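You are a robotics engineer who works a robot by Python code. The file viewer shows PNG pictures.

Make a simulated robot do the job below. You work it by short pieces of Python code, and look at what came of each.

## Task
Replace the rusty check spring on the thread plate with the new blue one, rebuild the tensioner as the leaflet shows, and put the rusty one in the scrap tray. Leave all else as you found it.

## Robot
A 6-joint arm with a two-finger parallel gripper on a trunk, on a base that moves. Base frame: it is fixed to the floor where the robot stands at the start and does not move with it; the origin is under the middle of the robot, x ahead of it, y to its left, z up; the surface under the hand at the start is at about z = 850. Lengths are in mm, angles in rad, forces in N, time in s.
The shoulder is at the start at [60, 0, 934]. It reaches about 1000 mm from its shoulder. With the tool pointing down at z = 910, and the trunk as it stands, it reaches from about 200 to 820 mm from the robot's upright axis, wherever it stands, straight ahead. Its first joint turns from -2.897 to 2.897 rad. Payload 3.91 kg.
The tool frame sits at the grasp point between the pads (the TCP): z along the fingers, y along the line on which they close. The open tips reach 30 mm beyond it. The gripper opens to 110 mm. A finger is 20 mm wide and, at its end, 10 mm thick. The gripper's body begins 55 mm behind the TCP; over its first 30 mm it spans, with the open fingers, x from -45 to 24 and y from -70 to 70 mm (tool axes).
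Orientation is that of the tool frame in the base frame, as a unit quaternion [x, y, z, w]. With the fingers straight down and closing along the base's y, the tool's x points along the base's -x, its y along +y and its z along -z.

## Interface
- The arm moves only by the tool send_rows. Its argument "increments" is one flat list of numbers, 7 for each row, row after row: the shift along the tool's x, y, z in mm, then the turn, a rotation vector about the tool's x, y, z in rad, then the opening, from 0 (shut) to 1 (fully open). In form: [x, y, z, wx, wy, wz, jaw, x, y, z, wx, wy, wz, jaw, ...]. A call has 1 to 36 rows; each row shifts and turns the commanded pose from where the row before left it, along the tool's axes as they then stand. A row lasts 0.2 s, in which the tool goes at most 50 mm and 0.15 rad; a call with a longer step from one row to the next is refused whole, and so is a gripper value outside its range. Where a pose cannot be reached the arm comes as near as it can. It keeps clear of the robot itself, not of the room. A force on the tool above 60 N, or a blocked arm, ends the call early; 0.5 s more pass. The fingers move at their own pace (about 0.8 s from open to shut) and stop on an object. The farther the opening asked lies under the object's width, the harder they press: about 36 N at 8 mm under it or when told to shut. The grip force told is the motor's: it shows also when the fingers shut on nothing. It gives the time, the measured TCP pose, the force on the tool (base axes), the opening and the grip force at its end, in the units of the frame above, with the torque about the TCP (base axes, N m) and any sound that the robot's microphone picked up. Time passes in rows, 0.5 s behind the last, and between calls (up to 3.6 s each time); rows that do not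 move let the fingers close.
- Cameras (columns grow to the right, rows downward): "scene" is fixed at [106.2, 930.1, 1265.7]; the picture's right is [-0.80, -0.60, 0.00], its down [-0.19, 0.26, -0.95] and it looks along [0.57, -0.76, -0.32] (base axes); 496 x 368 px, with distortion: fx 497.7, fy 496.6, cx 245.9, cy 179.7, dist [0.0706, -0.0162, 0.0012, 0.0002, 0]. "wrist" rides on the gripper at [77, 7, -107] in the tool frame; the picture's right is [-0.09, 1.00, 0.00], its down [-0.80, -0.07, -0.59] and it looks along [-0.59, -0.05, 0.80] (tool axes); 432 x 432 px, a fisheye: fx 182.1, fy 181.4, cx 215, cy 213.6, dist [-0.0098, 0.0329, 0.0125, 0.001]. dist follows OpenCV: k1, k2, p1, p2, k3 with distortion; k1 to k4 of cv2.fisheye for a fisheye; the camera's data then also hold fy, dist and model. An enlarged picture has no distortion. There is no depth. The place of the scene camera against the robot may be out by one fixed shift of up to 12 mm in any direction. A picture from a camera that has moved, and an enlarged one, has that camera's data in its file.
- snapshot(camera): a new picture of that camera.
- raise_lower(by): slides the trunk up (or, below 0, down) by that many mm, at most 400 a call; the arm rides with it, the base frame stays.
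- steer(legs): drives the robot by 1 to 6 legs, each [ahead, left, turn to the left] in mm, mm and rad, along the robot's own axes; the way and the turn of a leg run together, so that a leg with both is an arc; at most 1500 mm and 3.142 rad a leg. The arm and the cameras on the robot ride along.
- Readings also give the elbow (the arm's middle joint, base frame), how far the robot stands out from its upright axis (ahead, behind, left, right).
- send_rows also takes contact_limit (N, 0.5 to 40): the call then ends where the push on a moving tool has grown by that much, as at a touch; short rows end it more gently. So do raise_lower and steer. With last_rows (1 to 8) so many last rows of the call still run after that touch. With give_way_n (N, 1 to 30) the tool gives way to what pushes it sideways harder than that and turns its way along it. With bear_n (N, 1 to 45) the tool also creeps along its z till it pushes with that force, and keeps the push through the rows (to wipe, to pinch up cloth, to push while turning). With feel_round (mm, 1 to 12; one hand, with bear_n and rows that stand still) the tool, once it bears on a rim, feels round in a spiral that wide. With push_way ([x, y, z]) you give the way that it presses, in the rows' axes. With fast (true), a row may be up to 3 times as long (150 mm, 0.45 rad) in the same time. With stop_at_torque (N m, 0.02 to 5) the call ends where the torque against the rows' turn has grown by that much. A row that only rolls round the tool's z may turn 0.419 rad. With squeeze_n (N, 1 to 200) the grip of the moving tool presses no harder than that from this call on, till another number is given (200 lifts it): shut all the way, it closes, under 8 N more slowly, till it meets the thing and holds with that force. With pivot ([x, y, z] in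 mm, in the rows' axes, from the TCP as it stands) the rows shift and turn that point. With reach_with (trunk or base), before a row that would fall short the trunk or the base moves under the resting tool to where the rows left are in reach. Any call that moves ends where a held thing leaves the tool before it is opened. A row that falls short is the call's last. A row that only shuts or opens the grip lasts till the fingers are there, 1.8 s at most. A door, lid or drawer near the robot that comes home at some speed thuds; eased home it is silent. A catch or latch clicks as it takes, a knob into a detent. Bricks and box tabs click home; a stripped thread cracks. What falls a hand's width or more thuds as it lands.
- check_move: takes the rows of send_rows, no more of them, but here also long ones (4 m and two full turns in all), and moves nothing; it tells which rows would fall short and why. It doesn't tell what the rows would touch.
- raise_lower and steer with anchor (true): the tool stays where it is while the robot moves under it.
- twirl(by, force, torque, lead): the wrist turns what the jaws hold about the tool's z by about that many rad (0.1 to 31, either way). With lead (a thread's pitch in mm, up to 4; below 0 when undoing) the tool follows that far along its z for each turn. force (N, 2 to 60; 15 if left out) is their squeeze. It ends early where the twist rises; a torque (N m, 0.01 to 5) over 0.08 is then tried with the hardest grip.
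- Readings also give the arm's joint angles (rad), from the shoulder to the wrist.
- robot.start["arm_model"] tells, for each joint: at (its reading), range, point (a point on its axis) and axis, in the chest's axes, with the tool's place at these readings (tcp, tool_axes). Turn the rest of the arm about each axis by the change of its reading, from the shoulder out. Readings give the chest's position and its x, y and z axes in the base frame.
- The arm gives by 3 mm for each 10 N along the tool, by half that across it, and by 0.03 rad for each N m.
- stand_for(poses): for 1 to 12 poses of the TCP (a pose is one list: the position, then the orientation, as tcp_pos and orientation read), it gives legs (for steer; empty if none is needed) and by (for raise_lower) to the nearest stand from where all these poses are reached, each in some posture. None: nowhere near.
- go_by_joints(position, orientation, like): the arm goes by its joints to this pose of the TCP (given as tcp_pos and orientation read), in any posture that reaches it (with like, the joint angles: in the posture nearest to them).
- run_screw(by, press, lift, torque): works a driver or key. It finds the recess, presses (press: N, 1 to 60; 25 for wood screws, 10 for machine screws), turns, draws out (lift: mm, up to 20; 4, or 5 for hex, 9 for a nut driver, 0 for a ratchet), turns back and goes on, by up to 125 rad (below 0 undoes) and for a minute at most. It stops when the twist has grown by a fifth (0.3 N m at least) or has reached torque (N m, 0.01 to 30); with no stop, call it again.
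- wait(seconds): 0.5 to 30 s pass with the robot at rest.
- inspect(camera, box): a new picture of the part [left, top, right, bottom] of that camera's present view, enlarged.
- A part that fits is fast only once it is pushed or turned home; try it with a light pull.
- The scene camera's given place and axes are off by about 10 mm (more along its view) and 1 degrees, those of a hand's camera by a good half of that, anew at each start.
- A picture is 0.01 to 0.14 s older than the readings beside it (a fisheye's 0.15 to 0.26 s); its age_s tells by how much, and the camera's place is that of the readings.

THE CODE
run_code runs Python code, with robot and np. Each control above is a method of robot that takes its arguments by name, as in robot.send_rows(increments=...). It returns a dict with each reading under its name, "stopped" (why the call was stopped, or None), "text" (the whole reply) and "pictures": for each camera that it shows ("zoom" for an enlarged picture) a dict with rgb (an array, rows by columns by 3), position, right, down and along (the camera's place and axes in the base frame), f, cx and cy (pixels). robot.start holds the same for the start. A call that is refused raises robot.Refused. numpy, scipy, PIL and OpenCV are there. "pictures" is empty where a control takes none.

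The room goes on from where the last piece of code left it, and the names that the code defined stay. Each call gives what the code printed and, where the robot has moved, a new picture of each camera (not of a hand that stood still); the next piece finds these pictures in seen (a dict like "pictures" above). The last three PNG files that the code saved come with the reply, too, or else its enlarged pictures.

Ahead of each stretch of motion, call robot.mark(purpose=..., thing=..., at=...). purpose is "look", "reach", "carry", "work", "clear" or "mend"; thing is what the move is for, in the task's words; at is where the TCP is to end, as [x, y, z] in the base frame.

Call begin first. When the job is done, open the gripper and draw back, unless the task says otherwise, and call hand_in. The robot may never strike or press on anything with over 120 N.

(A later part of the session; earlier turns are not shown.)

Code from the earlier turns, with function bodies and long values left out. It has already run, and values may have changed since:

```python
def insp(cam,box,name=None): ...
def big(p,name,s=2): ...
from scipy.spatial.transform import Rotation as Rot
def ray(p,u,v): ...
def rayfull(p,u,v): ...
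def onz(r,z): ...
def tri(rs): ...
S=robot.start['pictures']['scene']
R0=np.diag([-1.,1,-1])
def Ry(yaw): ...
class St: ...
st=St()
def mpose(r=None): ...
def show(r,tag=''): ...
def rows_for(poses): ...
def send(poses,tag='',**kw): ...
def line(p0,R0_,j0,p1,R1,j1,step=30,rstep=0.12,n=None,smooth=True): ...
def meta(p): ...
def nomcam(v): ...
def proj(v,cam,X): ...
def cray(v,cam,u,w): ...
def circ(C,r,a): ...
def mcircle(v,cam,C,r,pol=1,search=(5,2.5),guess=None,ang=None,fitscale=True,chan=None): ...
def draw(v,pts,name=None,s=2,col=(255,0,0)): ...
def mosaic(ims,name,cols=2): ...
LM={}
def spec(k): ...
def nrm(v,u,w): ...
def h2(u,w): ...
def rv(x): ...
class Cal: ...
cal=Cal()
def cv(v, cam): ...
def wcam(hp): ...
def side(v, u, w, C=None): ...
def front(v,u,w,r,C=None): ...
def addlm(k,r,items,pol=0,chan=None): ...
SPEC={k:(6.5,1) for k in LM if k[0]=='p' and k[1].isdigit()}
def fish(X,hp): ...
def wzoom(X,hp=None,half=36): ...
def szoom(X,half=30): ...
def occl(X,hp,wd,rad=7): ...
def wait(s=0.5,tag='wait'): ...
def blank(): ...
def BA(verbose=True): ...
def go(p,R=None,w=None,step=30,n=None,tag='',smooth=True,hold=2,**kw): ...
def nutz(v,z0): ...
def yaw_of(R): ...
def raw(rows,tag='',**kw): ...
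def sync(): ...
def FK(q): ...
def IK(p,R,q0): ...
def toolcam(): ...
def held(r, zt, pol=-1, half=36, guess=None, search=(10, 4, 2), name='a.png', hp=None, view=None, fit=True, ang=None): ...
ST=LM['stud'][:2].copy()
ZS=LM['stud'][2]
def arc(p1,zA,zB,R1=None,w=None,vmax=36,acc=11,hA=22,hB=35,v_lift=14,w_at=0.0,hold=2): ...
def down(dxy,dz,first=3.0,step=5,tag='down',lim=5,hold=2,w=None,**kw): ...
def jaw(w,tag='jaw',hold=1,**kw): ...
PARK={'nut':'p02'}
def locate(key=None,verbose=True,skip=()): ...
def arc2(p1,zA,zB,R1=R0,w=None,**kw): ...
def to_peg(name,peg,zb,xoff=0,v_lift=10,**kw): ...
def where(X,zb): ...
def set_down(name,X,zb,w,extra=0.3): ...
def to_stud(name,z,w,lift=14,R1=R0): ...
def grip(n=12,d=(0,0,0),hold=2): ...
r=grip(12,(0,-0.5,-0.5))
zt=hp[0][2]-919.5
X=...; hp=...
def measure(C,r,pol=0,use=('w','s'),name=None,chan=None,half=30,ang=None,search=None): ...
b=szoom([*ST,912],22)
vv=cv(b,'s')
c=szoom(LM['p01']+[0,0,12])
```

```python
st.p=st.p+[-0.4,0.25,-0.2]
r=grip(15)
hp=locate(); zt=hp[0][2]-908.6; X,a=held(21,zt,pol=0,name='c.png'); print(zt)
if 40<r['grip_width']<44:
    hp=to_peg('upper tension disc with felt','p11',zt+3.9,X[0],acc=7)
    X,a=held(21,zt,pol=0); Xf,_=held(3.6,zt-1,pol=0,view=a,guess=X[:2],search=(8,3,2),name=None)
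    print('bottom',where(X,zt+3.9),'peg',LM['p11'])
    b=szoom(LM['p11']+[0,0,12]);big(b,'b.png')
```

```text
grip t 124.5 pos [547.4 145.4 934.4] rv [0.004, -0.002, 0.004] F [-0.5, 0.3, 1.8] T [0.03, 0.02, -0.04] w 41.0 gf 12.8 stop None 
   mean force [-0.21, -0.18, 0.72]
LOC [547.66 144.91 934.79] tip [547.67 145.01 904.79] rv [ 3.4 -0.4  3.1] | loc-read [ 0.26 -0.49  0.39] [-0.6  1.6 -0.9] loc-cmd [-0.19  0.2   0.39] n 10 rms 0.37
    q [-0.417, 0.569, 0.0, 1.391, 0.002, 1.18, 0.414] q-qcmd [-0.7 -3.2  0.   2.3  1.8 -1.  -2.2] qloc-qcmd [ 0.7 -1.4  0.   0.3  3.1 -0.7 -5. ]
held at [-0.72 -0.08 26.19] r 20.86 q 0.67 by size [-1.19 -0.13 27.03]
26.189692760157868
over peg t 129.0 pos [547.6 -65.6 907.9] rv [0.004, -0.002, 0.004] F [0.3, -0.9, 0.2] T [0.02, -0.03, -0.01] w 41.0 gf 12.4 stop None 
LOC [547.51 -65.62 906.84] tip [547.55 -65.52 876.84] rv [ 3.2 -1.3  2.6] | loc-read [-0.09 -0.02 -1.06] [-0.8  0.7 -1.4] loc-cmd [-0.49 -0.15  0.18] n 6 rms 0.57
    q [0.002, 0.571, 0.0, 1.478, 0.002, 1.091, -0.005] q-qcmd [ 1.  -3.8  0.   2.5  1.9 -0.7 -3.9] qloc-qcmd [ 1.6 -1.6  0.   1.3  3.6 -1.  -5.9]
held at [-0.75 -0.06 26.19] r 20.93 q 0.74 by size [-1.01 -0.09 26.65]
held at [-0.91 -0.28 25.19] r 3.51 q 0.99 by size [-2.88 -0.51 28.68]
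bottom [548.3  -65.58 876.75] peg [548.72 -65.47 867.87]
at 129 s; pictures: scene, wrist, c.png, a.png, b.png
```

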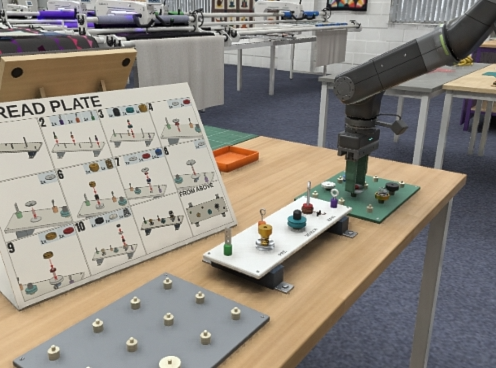

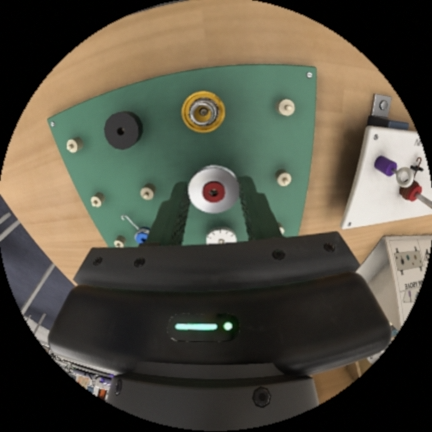

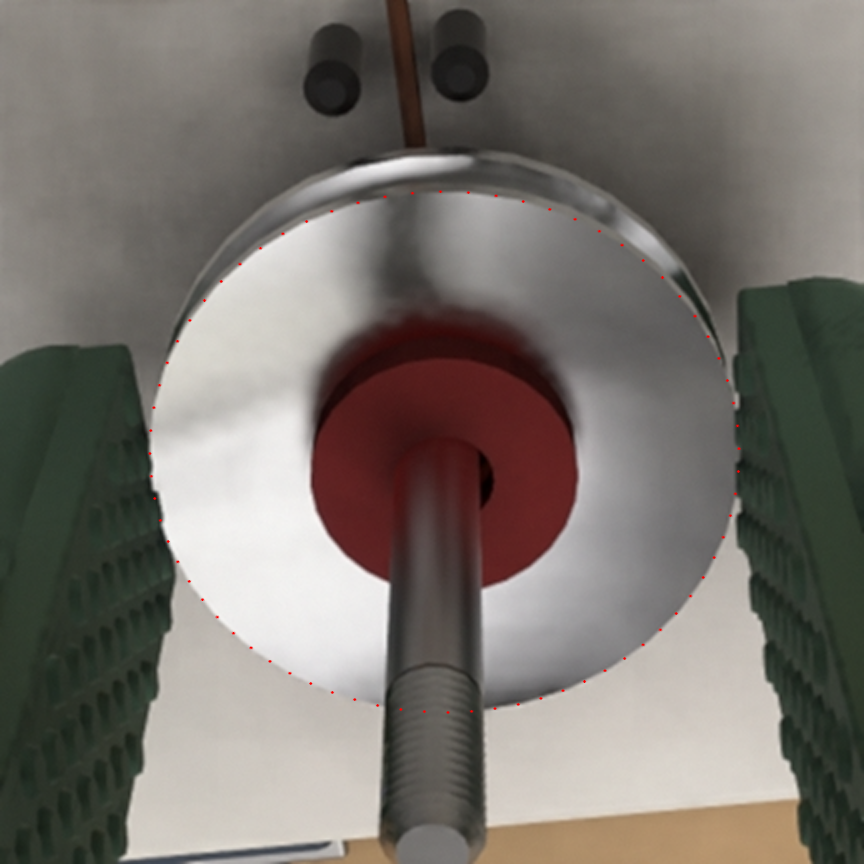

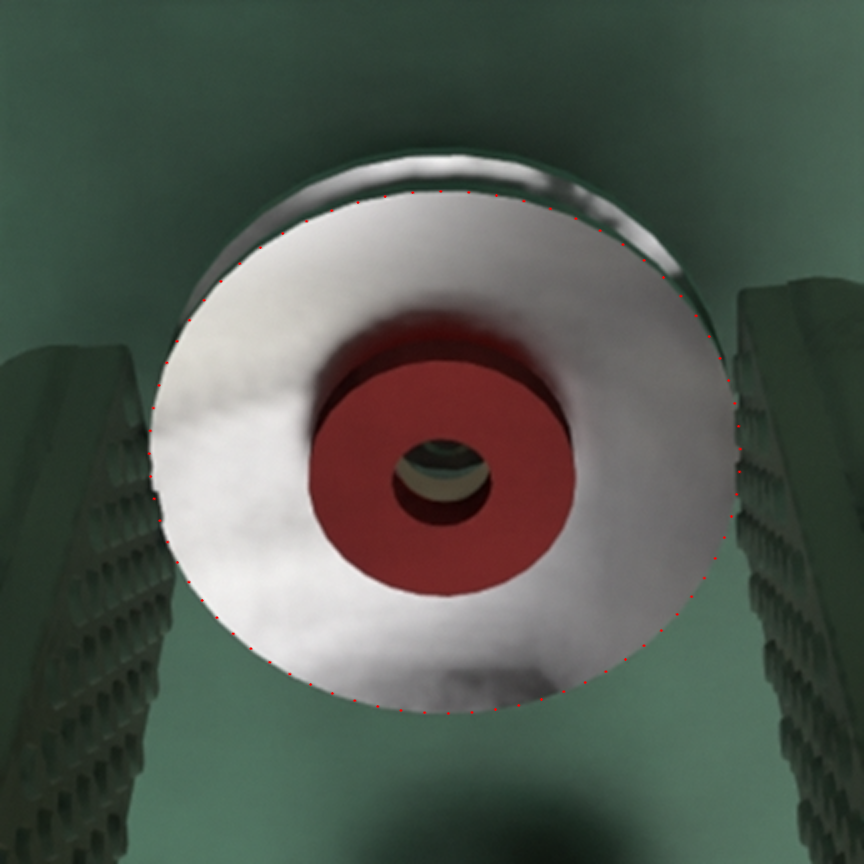

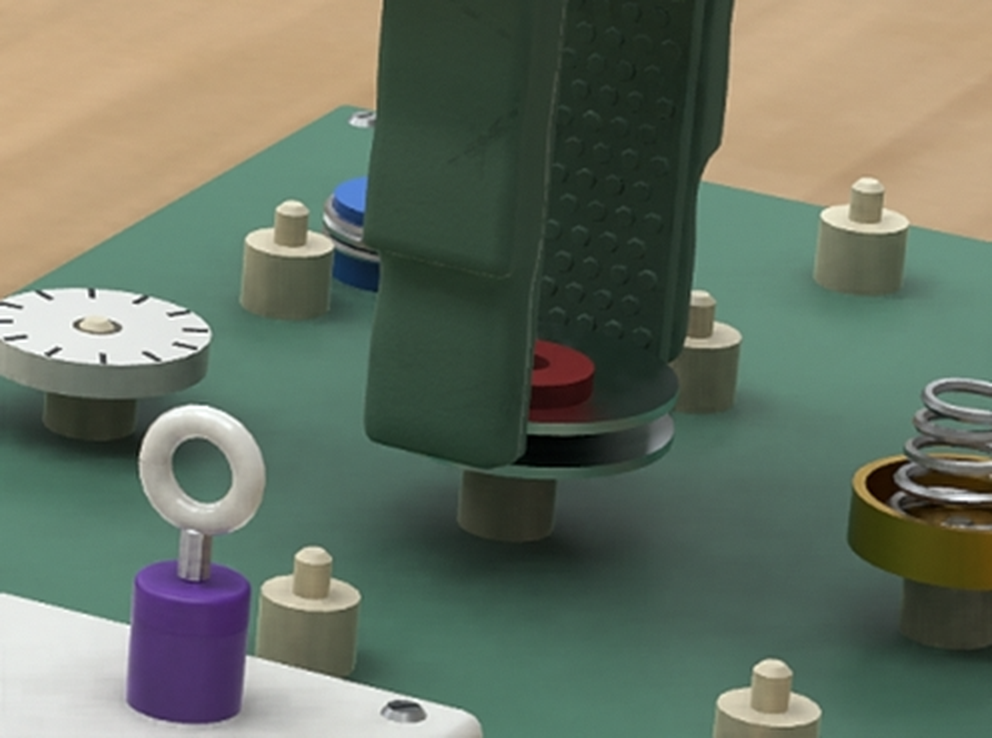

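```python
r=down([0.3,0.1],5.4,first=2,lim=4)
hp=locate(); print('lower rim bottom',where(X,zt+7.75)-LM['p11'])
if not r['stopped'] and r['mean force'][2]<0.8:
    r=down([0,0],2.3,first=1.2,lim=4)
    hp=locate(); print('lower rim bottom',where(X,zt+7.75)-LM['p11'])
X,a=held(21,zt,pol=0)
b=szoom(LM['p11']+[0,0,8],22);big(b,'b.png')
c=szoom([*ST,905],22);big(c,'c.png')
```

```text
down t 130.4 pos [548.8 -64.4 900.2] rv [0.004, -0.002, 0.004] F [0.4, 0.4, 0.4] T [0.04, -0.04, -0.03] w 41.0 gf 13.2 stop None 
   mean force [0.04, 0.29, -0.51]
LOC [548.55 -65.27 900.2 ] tip [548.57 -65.18 870.2 ] rv [ 2.8 -0.7  2.7] | loc-read [-0.25 -0.87 -0.  ] [-1.2  1.3 -1.2] loc-cmd [ 0.25  0.1  -1.06] n 6 rms 0.65
    q [0.0, 0.579, 0.0, 1.485, 0.003, 1.077, -0.005] q-qcmd [-0.8 -3.7  0.   4.3  2.9 -1.6 -4.1] qloc-qcmd [ 1.   1.7  0.   0.1  3.2 -2.5 -5.2]
lower rim bottom [ 0.6   0.24 -1.61]
down t 131.3 pos [548.  -64.5 899. ] rv [0.006, -0.002, 0.004] F [0.6, -0.2, 1.3] T [0.04, 0.03, -0.01] w 41.0 gf 12.8 stop None 
   mean force [-0.12, 0.18, 0.56]
LOC [548.06 -65.69 899.48] tip [548.1  -65.57 869.48] rv [ 4.  -1.3  2.8] | loc-read [ 0.06 -1.19  0.48] [-2.   0.7 -1.2] loc-cmd [-0.25 -0.32  0.52] n 6 rms 0.62
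    q [0.002, 0.581, 0.0, 1.485, 0.003, 1.073, -0.007] q-qcmd [ 1.2 -4.9  0.   1.8  2.9  0.1 -6.1] qloc-qcmd [ 2.3 -1.5  0.  -0.2  4.5  0.4 -7.2]
lower rim bottom [ 0.13 -0.14 -2.33]
held at [-0.75 -0.05 26.19] r 20.93 q 0.79 by size [-1.   -0.08 26.63]
at 131 s; pictures: scene, wrist, a.png, b.png, c.png
```

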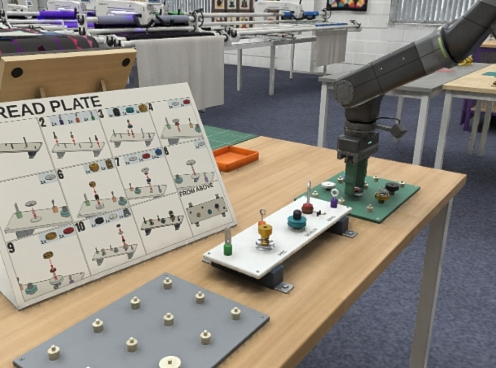

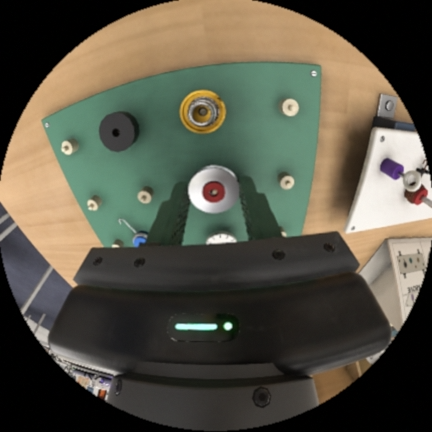

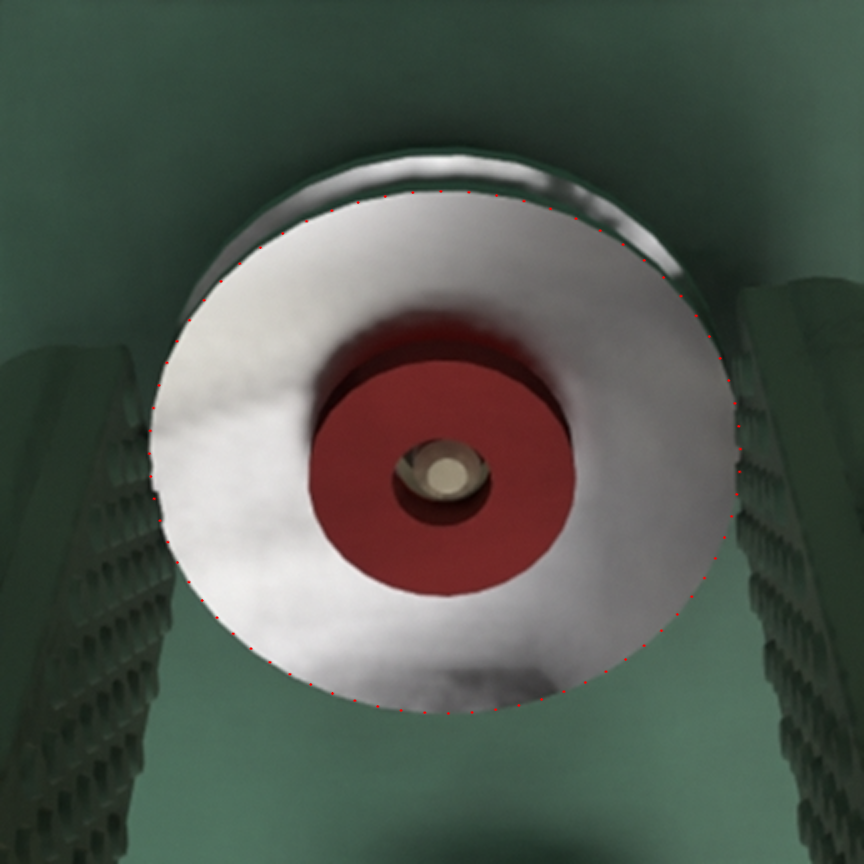

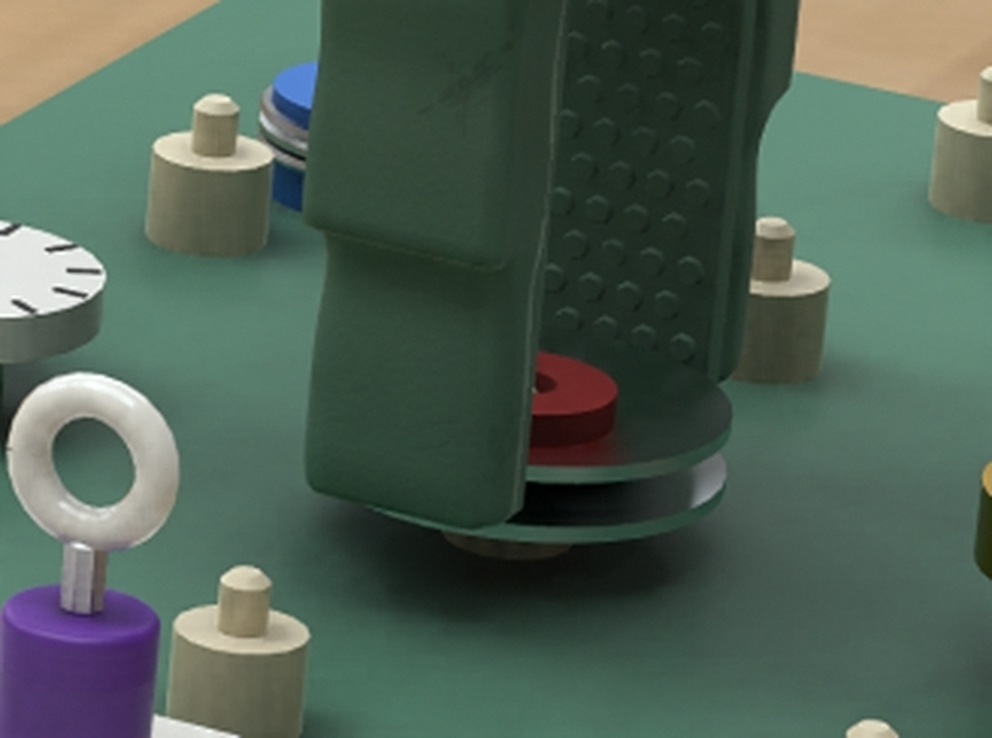

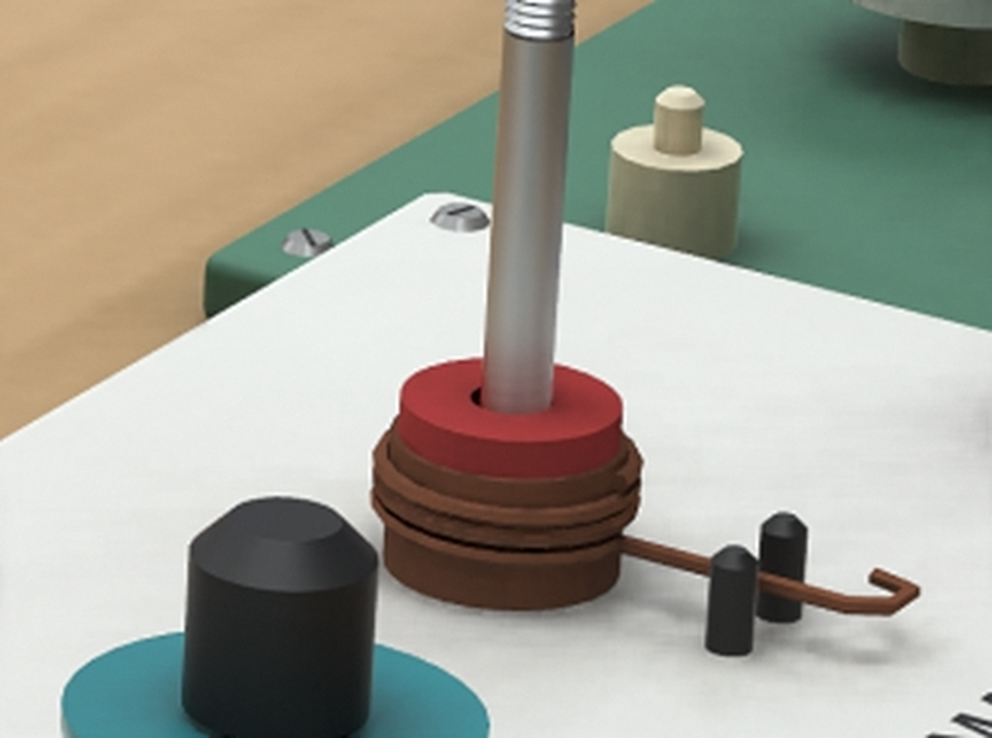

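```python
vv=cv(c,'s')
for n,u,w,r_ in [('felt top',510,441,9.5),('felt bot',509,477,9.5),('hub bot',502,609,10)]: print(n,round(front(vv,u,w,r_),2))
print(side(vv,373,465),side(vv,642,470),side(vv,401,395),side(vv,622,403))
PARK['discs']='p11'
robot.mark(purpose='clear',thing='tension discs with felt',at=[*map(float,st.p[:2]),float(st.p[2]+12)])
jaw(51,hold=0)
to_stud('lower felt washer',930.8,32,lift=12)
c=szoom(LM['p11']+[0,0,5],22);big(c,'c.png')
```

```text
felt top 903.04
felt bot 899.72
hub bot 887.68
[-11.8  896.05] [ 11.22 897.3 ] [ -9.75 902.73] [  9.14 903.38]
jaw t 132.1 pos [548.3 -65.2 898.6] rv [0.006, 0.0, 0.004] F [0.7, -0.1, 0.5] T [-0.04, -0.03, -0.01] w 51.0 gf 0.0 stop None 
at lower felt washer t 136.2 pos [547.8 145.5 930.7] rv [0.006, -0.002, 0.002] F [0.8, -0.2, 1.0] T [0.0, -0.02, 0.02] w 32.3 gf 0.0 stop None 
LOC [547.43 144.71 930.46] tip [547.47 144.88 900.46] rv [ 5.4 -1.4  3.1] | loc-read [-0.37 -0.79 -0.24] [-0.6  0.6  1.1] loc-cmd [-0.83  0.26 -0.34] n 9 rms 0.43
    q [-0.415, 0.571, 0.0, 1.4, 0.003, 1.168, 0.412] q-qcmd [ 0.6 -6.1  0.   7.7  2.8 -4.5 -3.4] qloc-qcmd [ 0.7 -2.3  0.   3.9  4.8 -5.1 -5.6]
stud in tool [-0.79 -0.41 28.  ]
at 136 s; pictures: scene, wrist, a.png, b.png, c.png
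```

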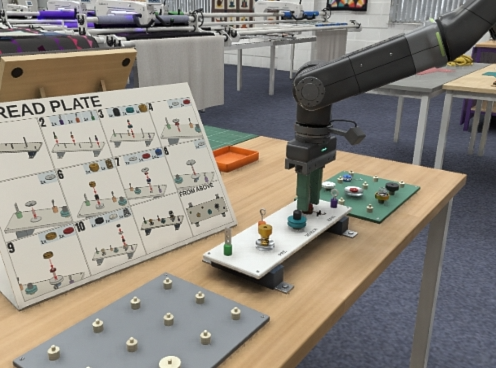

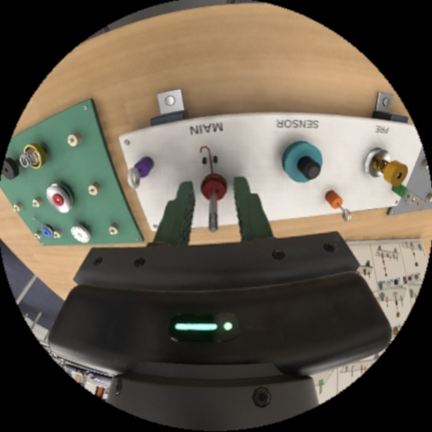

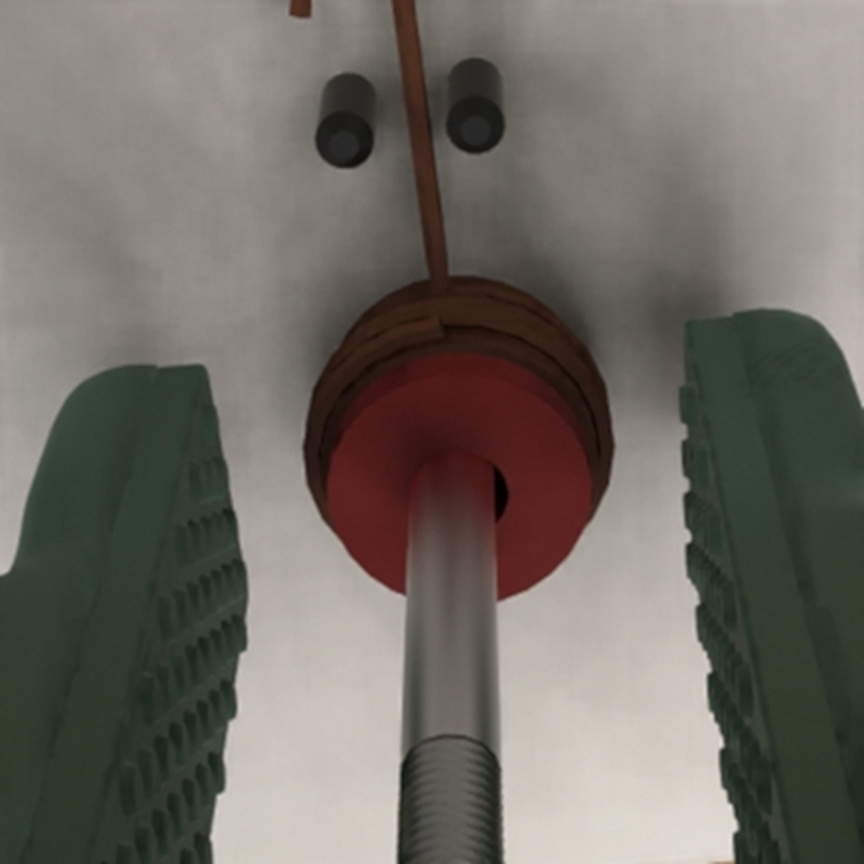

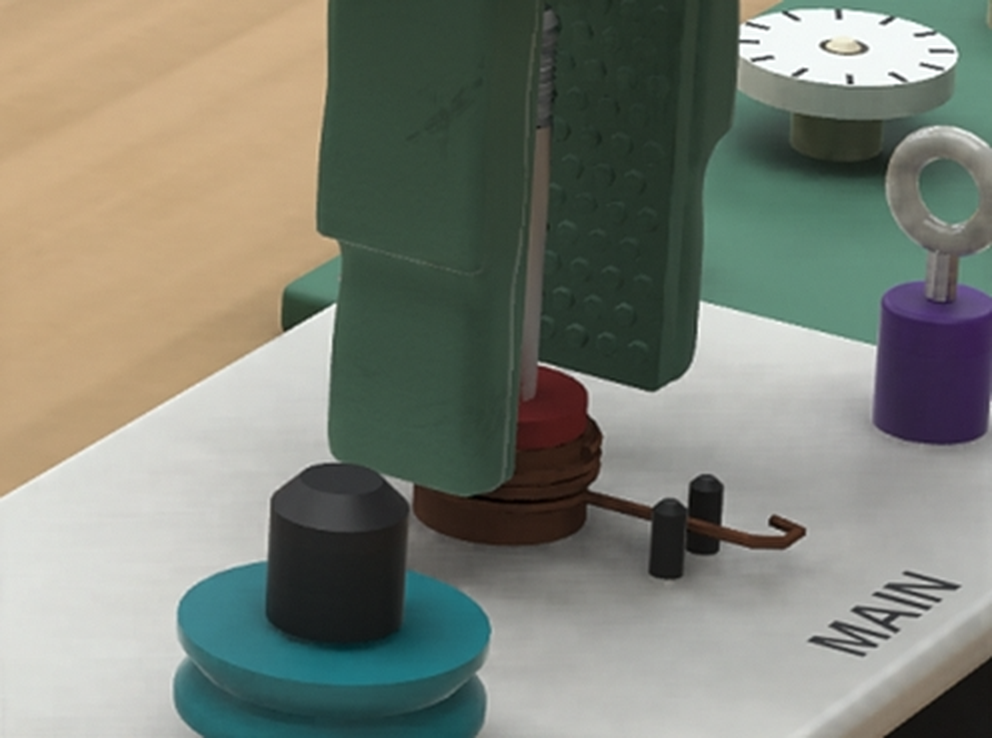

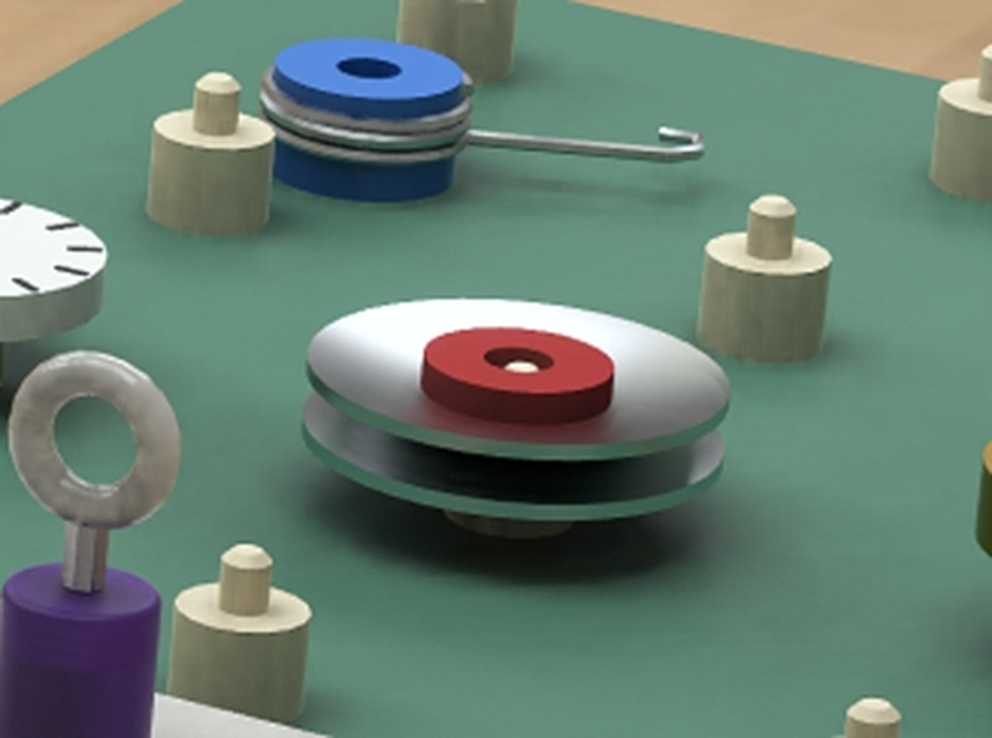

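```python
r=grip(10,(0.6,-0.2,1.0))
hp=locate(); zt=hp[0][2]-903.05; X,a=held(9.5,zt,pol=0); print(zt)
b=szoom([*ST,905],22);big(b,'b.png')
```

```text
grip t 138.3 pos [549.9 145.1 932.5] rv [0.006, 0.0, 0.002] F [0.4, -0.6, -0.6] T [-0.02, 0.01, 0.01] w 18.5 gf 10.0 stop None 
   mean force [-0.22, -0.19, 0.16]
LOC [548.98 144.92 932.16] tip [548.97 145.07 902.16] rv [5.2 0.4 2.6] | loc-read [-0.92 -0.18 -0.34] [-0.8  0.4  0.6] loc-cmd [0.13 0.66 0.36] n 7 rms 0.33
    q [-0.414, 0.572, 0.0, 1.393, 0.005, 1.173, 0.41] q-qcmd [ 0.7 -5.   0.   3.6  4.8 -2.6 -4.6] qloc-qcmd [ 0.9 -0.4  0.  -1.6  5.4  0.2 -5.6]
held at [ 0.47 -0.04 29.11] r 10.14 q 0.25 by size [ 5.01  0.47 20.66]
29.108082993283574
at 138 s; pictures: scene, wrist, a.png, b.png
```

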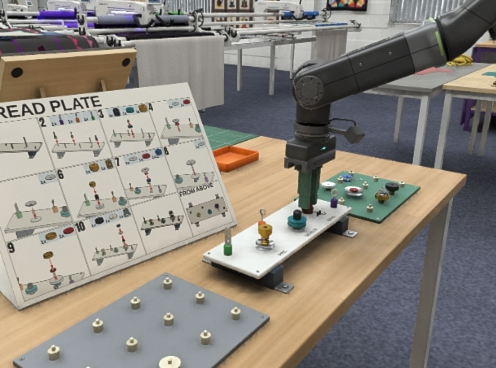

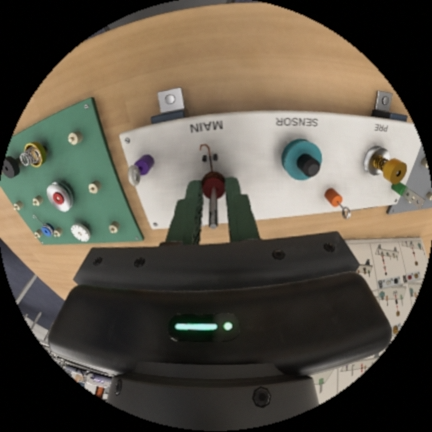

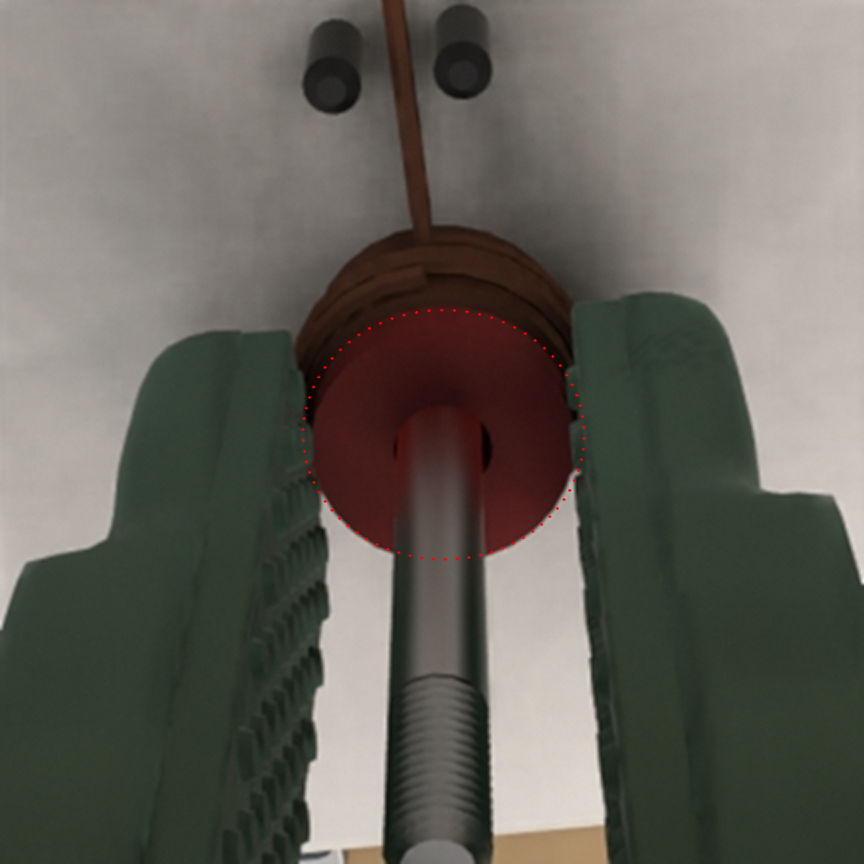

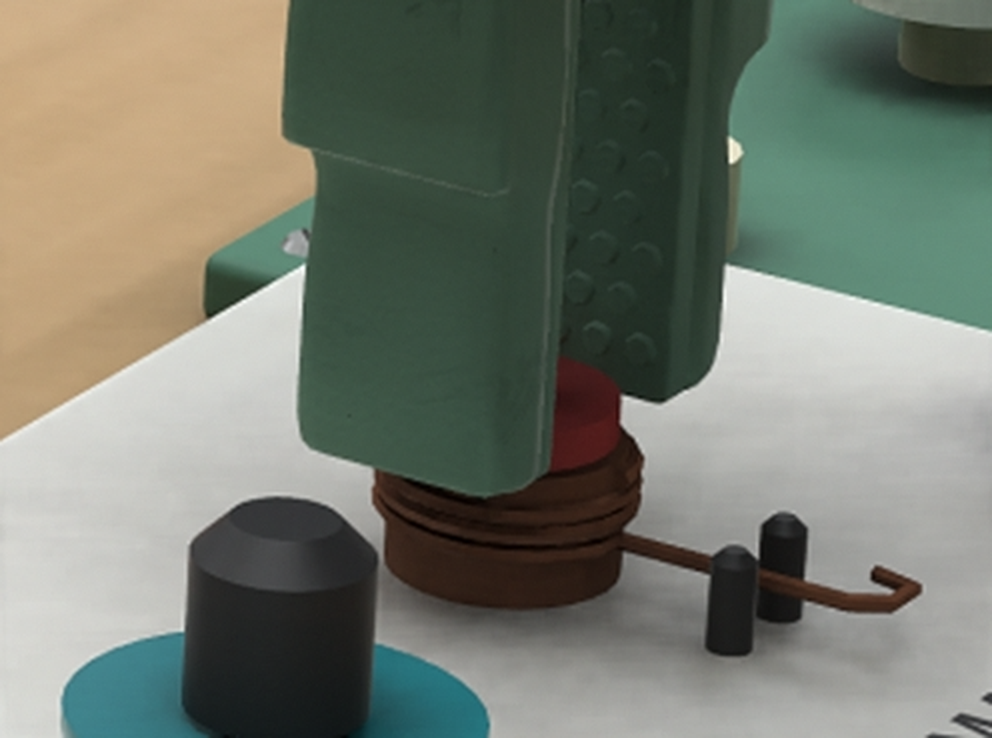

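```python
hp=to_peg('lower felt washer','p10',zt+3.35,0.3,acc=7)
X,a=held(3.5,zt,pol=0,search=(8,3,2)); 
print('bottom',where(X,zt+3.35),'peg',LM['p10'])
b=szoom(LM['p10']+[0,0,8],22);big(b,'b.png')
```

```text
over peg t 142.6 pos [548.8  -0.7 908.3] rv [0.002, -0.004, 0.004] F [-0.4, -0.3, -0.4] T [0.0, -0.01, 0.01] w 18.5 gf 10.3 stop None 
LOC [548.29  -0.79 908.33] tip [548.4   -0.72 878.33] rv [ 2.2 -3.7  3.2] | loc-read [-0.51 -0.09  0.03] [ 0.2  0.3 -0.8] loc-cmd [ 0.6   0.78 -0.69] n 4 rms 0.18
    q [-0.133, 0.56, 0.0, 1.491, 0.002, 1.087, 0.129] q-qcmd [-2.6 -2.5  0.   3.4  1.8 -4.9 -1.3] qloc-qcmd [-0.7  0.6  0.   1.   1.9 -5.6 -3.3]
held at [ 1.46 -0.   29.11] r 3.48 q 0.46 by size [ 0.98 -0.06 30.03]
bottom [546.94  -0.72 875.87] peg [547.39  -1.56 867.87]
at 143 s; pictures: scene, wrist, a.png, b.png
```

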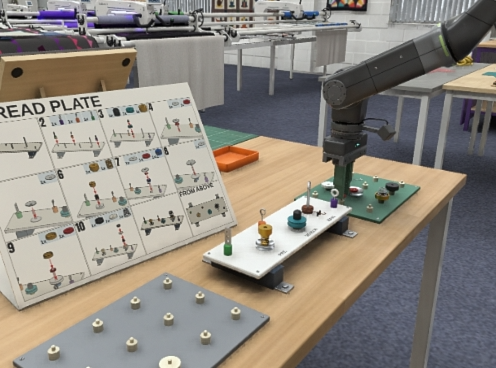

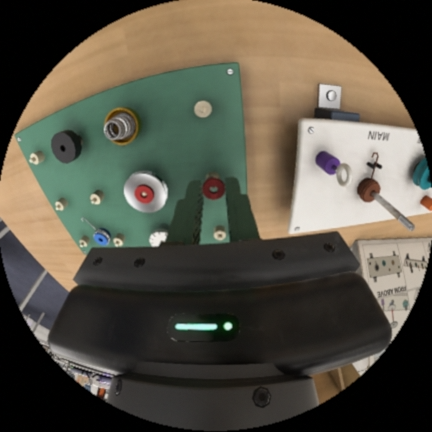

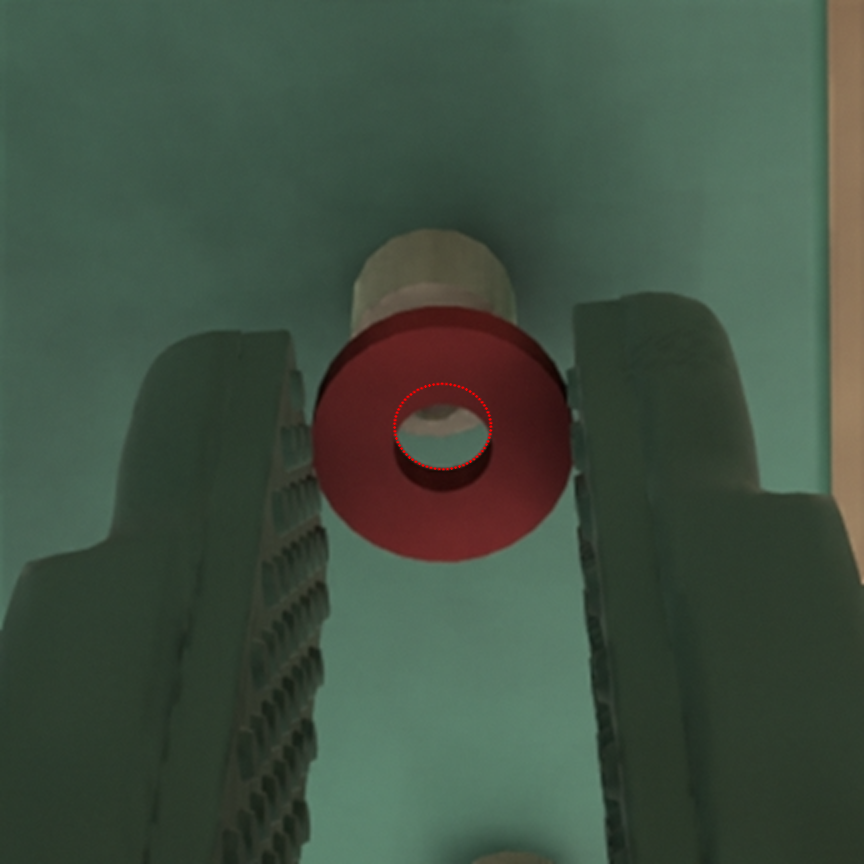

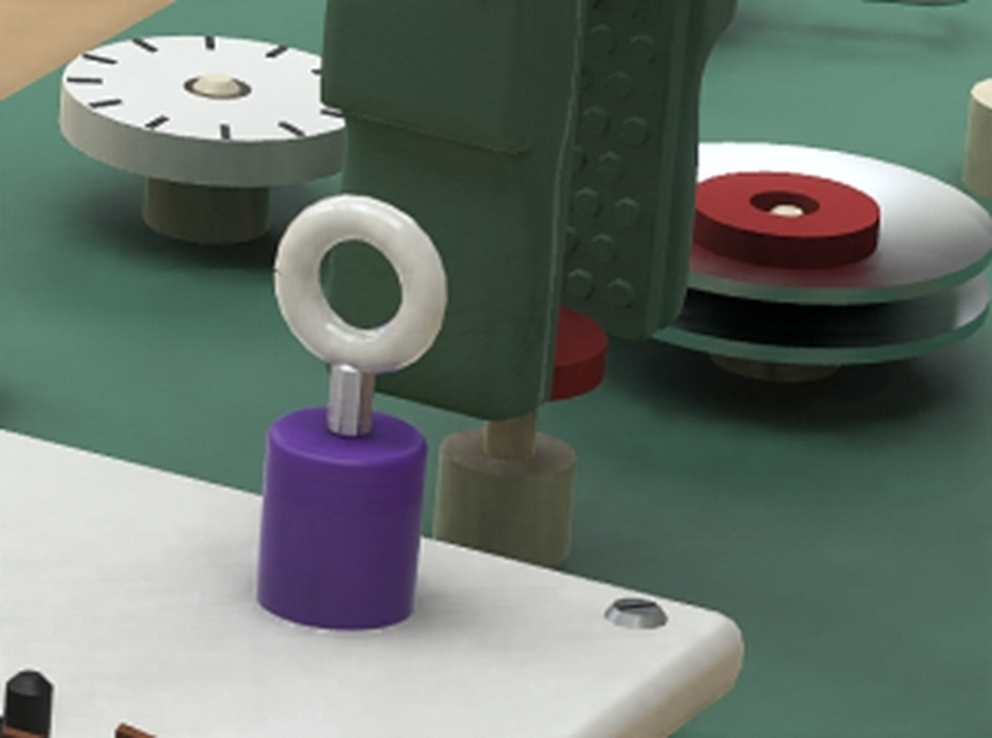

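```python
def held(r,zt,pol=-1,half=36,guess=None,search=(10,4,2),name='a.png',hp=None,view=None,fit=True,ang=None,chan=None):
    hp=hp or st.hp
    a=view or wzoom(hp[0]+hp[1]@[0,0,28],hp,half); vv=cv(a,'w')
    m=mcircle(vv,toolcam(),[0,0,zt] if guess is None else [*guess,zt],r,pol,search=search,fitscale=fit,ang=ang,chan=chan)
    if m is None: big(a,name); print('no circle'); return None,a
    X=onz(cray(vv,toolcam(),*m['c']),zt); Xs=cal.tm+(X-cal.tm)/m['s']
    print('held at',X,'r',round(m['s']*r,2),'q',round(m['q'],2),'by size',Xs)
    if name: draw(a,[m['P']],name)
    return X,a
RED=[1,-1,0]
X,a=held(9.45,zt-0.2,pol=1,chan=RED,view=a)
for tilt in (0.4,0.45,0.5,0.55,0.6):
    Rt=Rot.from_euler('z',-0.11).as_matrix()@Rot.from_euler('y',-tilt).as_matrix()@R0
    r=robot.check_move(increments=rows_for([([700,-20,970],Rt,0.2),([924,-103,925],Rt,0.2),([924,-103,880],Rt,0.2)])); print(tilt,r['text'])
print('leaflet',onz(cray(dict(S),cal.sc,237,224),850))
if abs(X[0])<1 and abs(X[1])<0.5: ok=set_down('lower felt washer',X,zt+3.15,31,extra=0.1)
b=szoom(LM['p10']+[0,0,8],22);big(b,'b.png')
```

```text
held at [ 0.64 -0.04 28.91] r 10.33 q 0.32 by size [ 6.75  0.64 17.53]
0.4 would fall short: row 2, 3 (row 2: joint 3 at its end (1 is at the shoulder); short by 21.0 mm and 0.0 rad; the last pose is in reach with the trunk moved by 100.0 mm; with reach_with the robot looks for a place from which the rows are in reach)
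0.45 would fall short: row 2 (row 2: joint 3 at its end (1 is at the shoulder); short by 9.0 mm and 0.0 rad; another posture of the arm reaches the last pose; with reach_with the robot looks for a place from which the rows are in reach)
0.5 every row is in reach
0.55 every row is in reach
0.6 every row is in reach
leaflet [670.85 207.23 850.  ]
down t 143.8 pos [547.6  -0.3 900.9] rv [0.002, -0.004, 0.004] F [0.0, 0.3, -0.7] T [0.01, -0.04, -0.01] w 18.5 gf 10.2 stop None 
   mean force [0.03, 0.0, 0.06]
LOC [547.26  -1.37 900.67] tip [547.38  -1.3  870.67] rv [ 2.3 -3.9  2.9] | loc-read [-0.34 -1.07 -0.23] [ 0.3  0.1 -1.1] loc-cmd [-0.04  0.99 -0.05] n 4 rms 0.23
    q [-0.131, 0.567, 0.0, 1.504, 0.002, 1.065, 0.127] q-qcmd [-2.1 -6.2  0.   5.8  1.8 -5.5 -1.8] qloc-qcmd [-1.3 -1.5  0.   2.3  2.  -4.9 -2.6]
bottom - peg [-0.63  0.22  0.54]
jaw t 144.6 pos [547.8  -0.8 901.1] rv [0.002, -0.002, 0.004] F [-0.9, -0.9, -0.4] T [0.02, 0.0, -0.03] w 31.2 gf 0.1 stop None
at 145 s; pictures: scene, wrist, a.png, b.png
```

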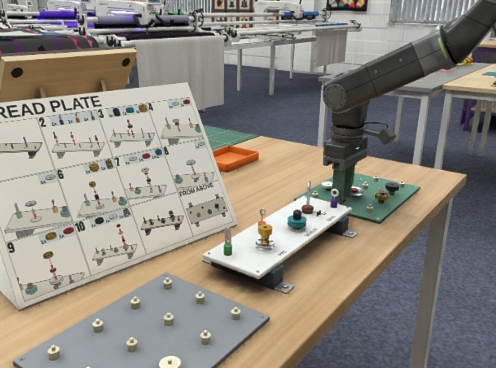

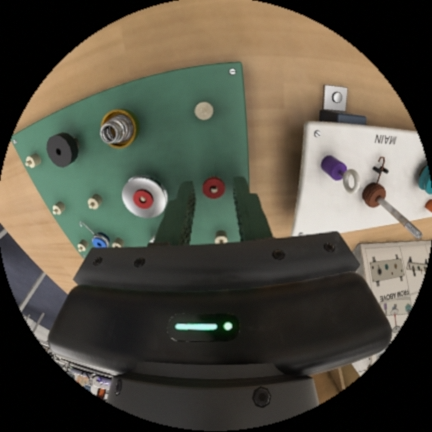

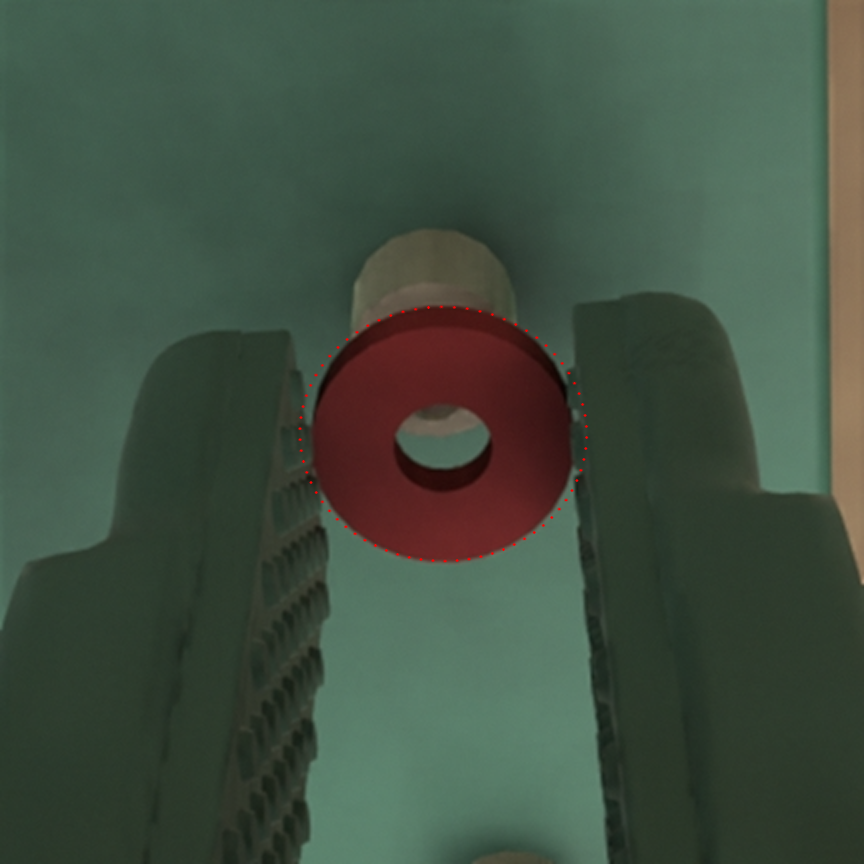

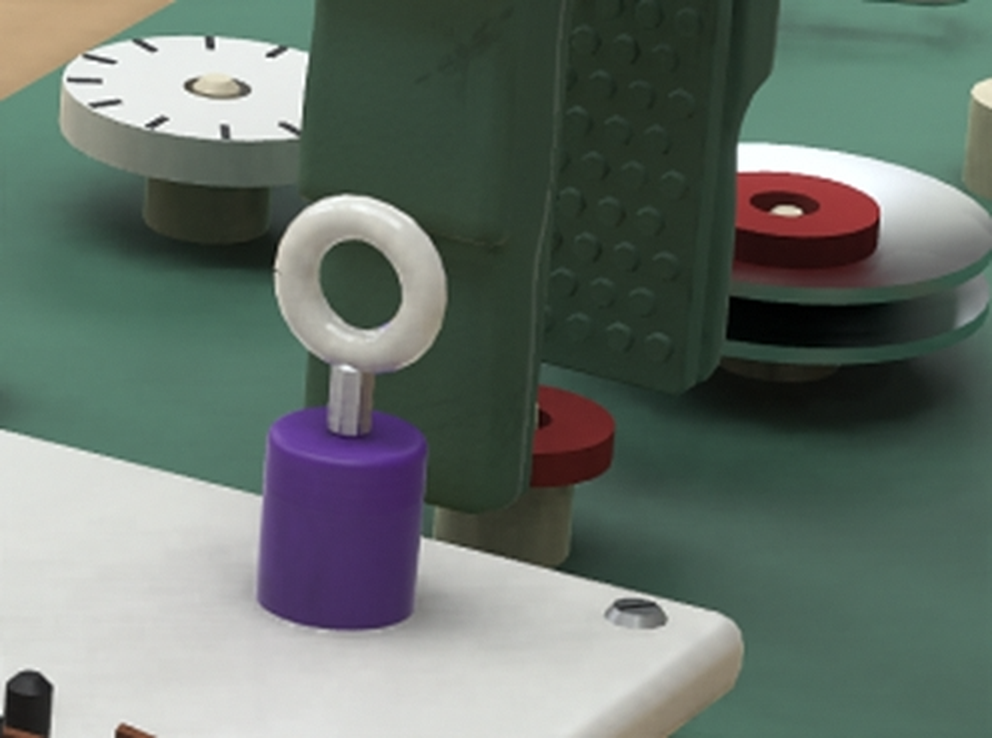

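```python
Rt=Rot.from_euler('y',-0.5).as_matrix()@R0
pg=np.r_[ST,893.5]-Rt@[5,0,30]; print(pg)
st.p=st.p+[0,0.5,0]
L=arc2(pg,st.p[2]+12,ZS+38,Rt,w=36,hA=45,hB=20,v_lift=18)
print(robot.check_move(increments=rows_for(L))['text'],len(L))
robot.mark(purpose='reach',thing='rusty check spring',at=[*map(float,pg)])
send(L,'at rusty')
hp=locate(); print('stud in tool',hp[1].T@(np.r_[ST,893.5]-hp[0]),'low corner',hp[0]+hp[1]@[10,0,30])
a=wzoom(st.tip);big(a,'a.png'); b=szoom([*ST,915],30);big(b,'b.png')
```

```text
[538.26 144.46 922.22]
every row is in reach 19
at rusty t 148.5 pos [537.8 142.9 922.3] rv [0.0, -0.4972, -0.002] F [-0.2, 0.0, -0.2] T [0.0, -0.03, 0.01] w 36.3 gf 0.2 stop None 
LOC [538.72 142.9  922.11] tip [553.05 142.91 895.75] rv [   0.3 -498.     0.4] | loc-read [ 0.92  0.   -0.19] [-0.3 -0.8  2.4] loc-cmd [ 0.47 -1.56 -0.12] n 7 rms 0.42
    q [-0.499, 0.433, 0.0, 1.824, -0.506, 0.492, 0.902] q-qcmd [ 4.  -2.7  0.   0.2  5.8  1.2 -7.9] qloc-qcmd [  3.9   0.1   0.   -1.7   7.8   0.9 -11. ]
stud in tool [ 5.29  1.55 29.69] low corner [544.27 142.91 890.97]
at 149 s; pictures: scene, wrist, a.png, b.png
```

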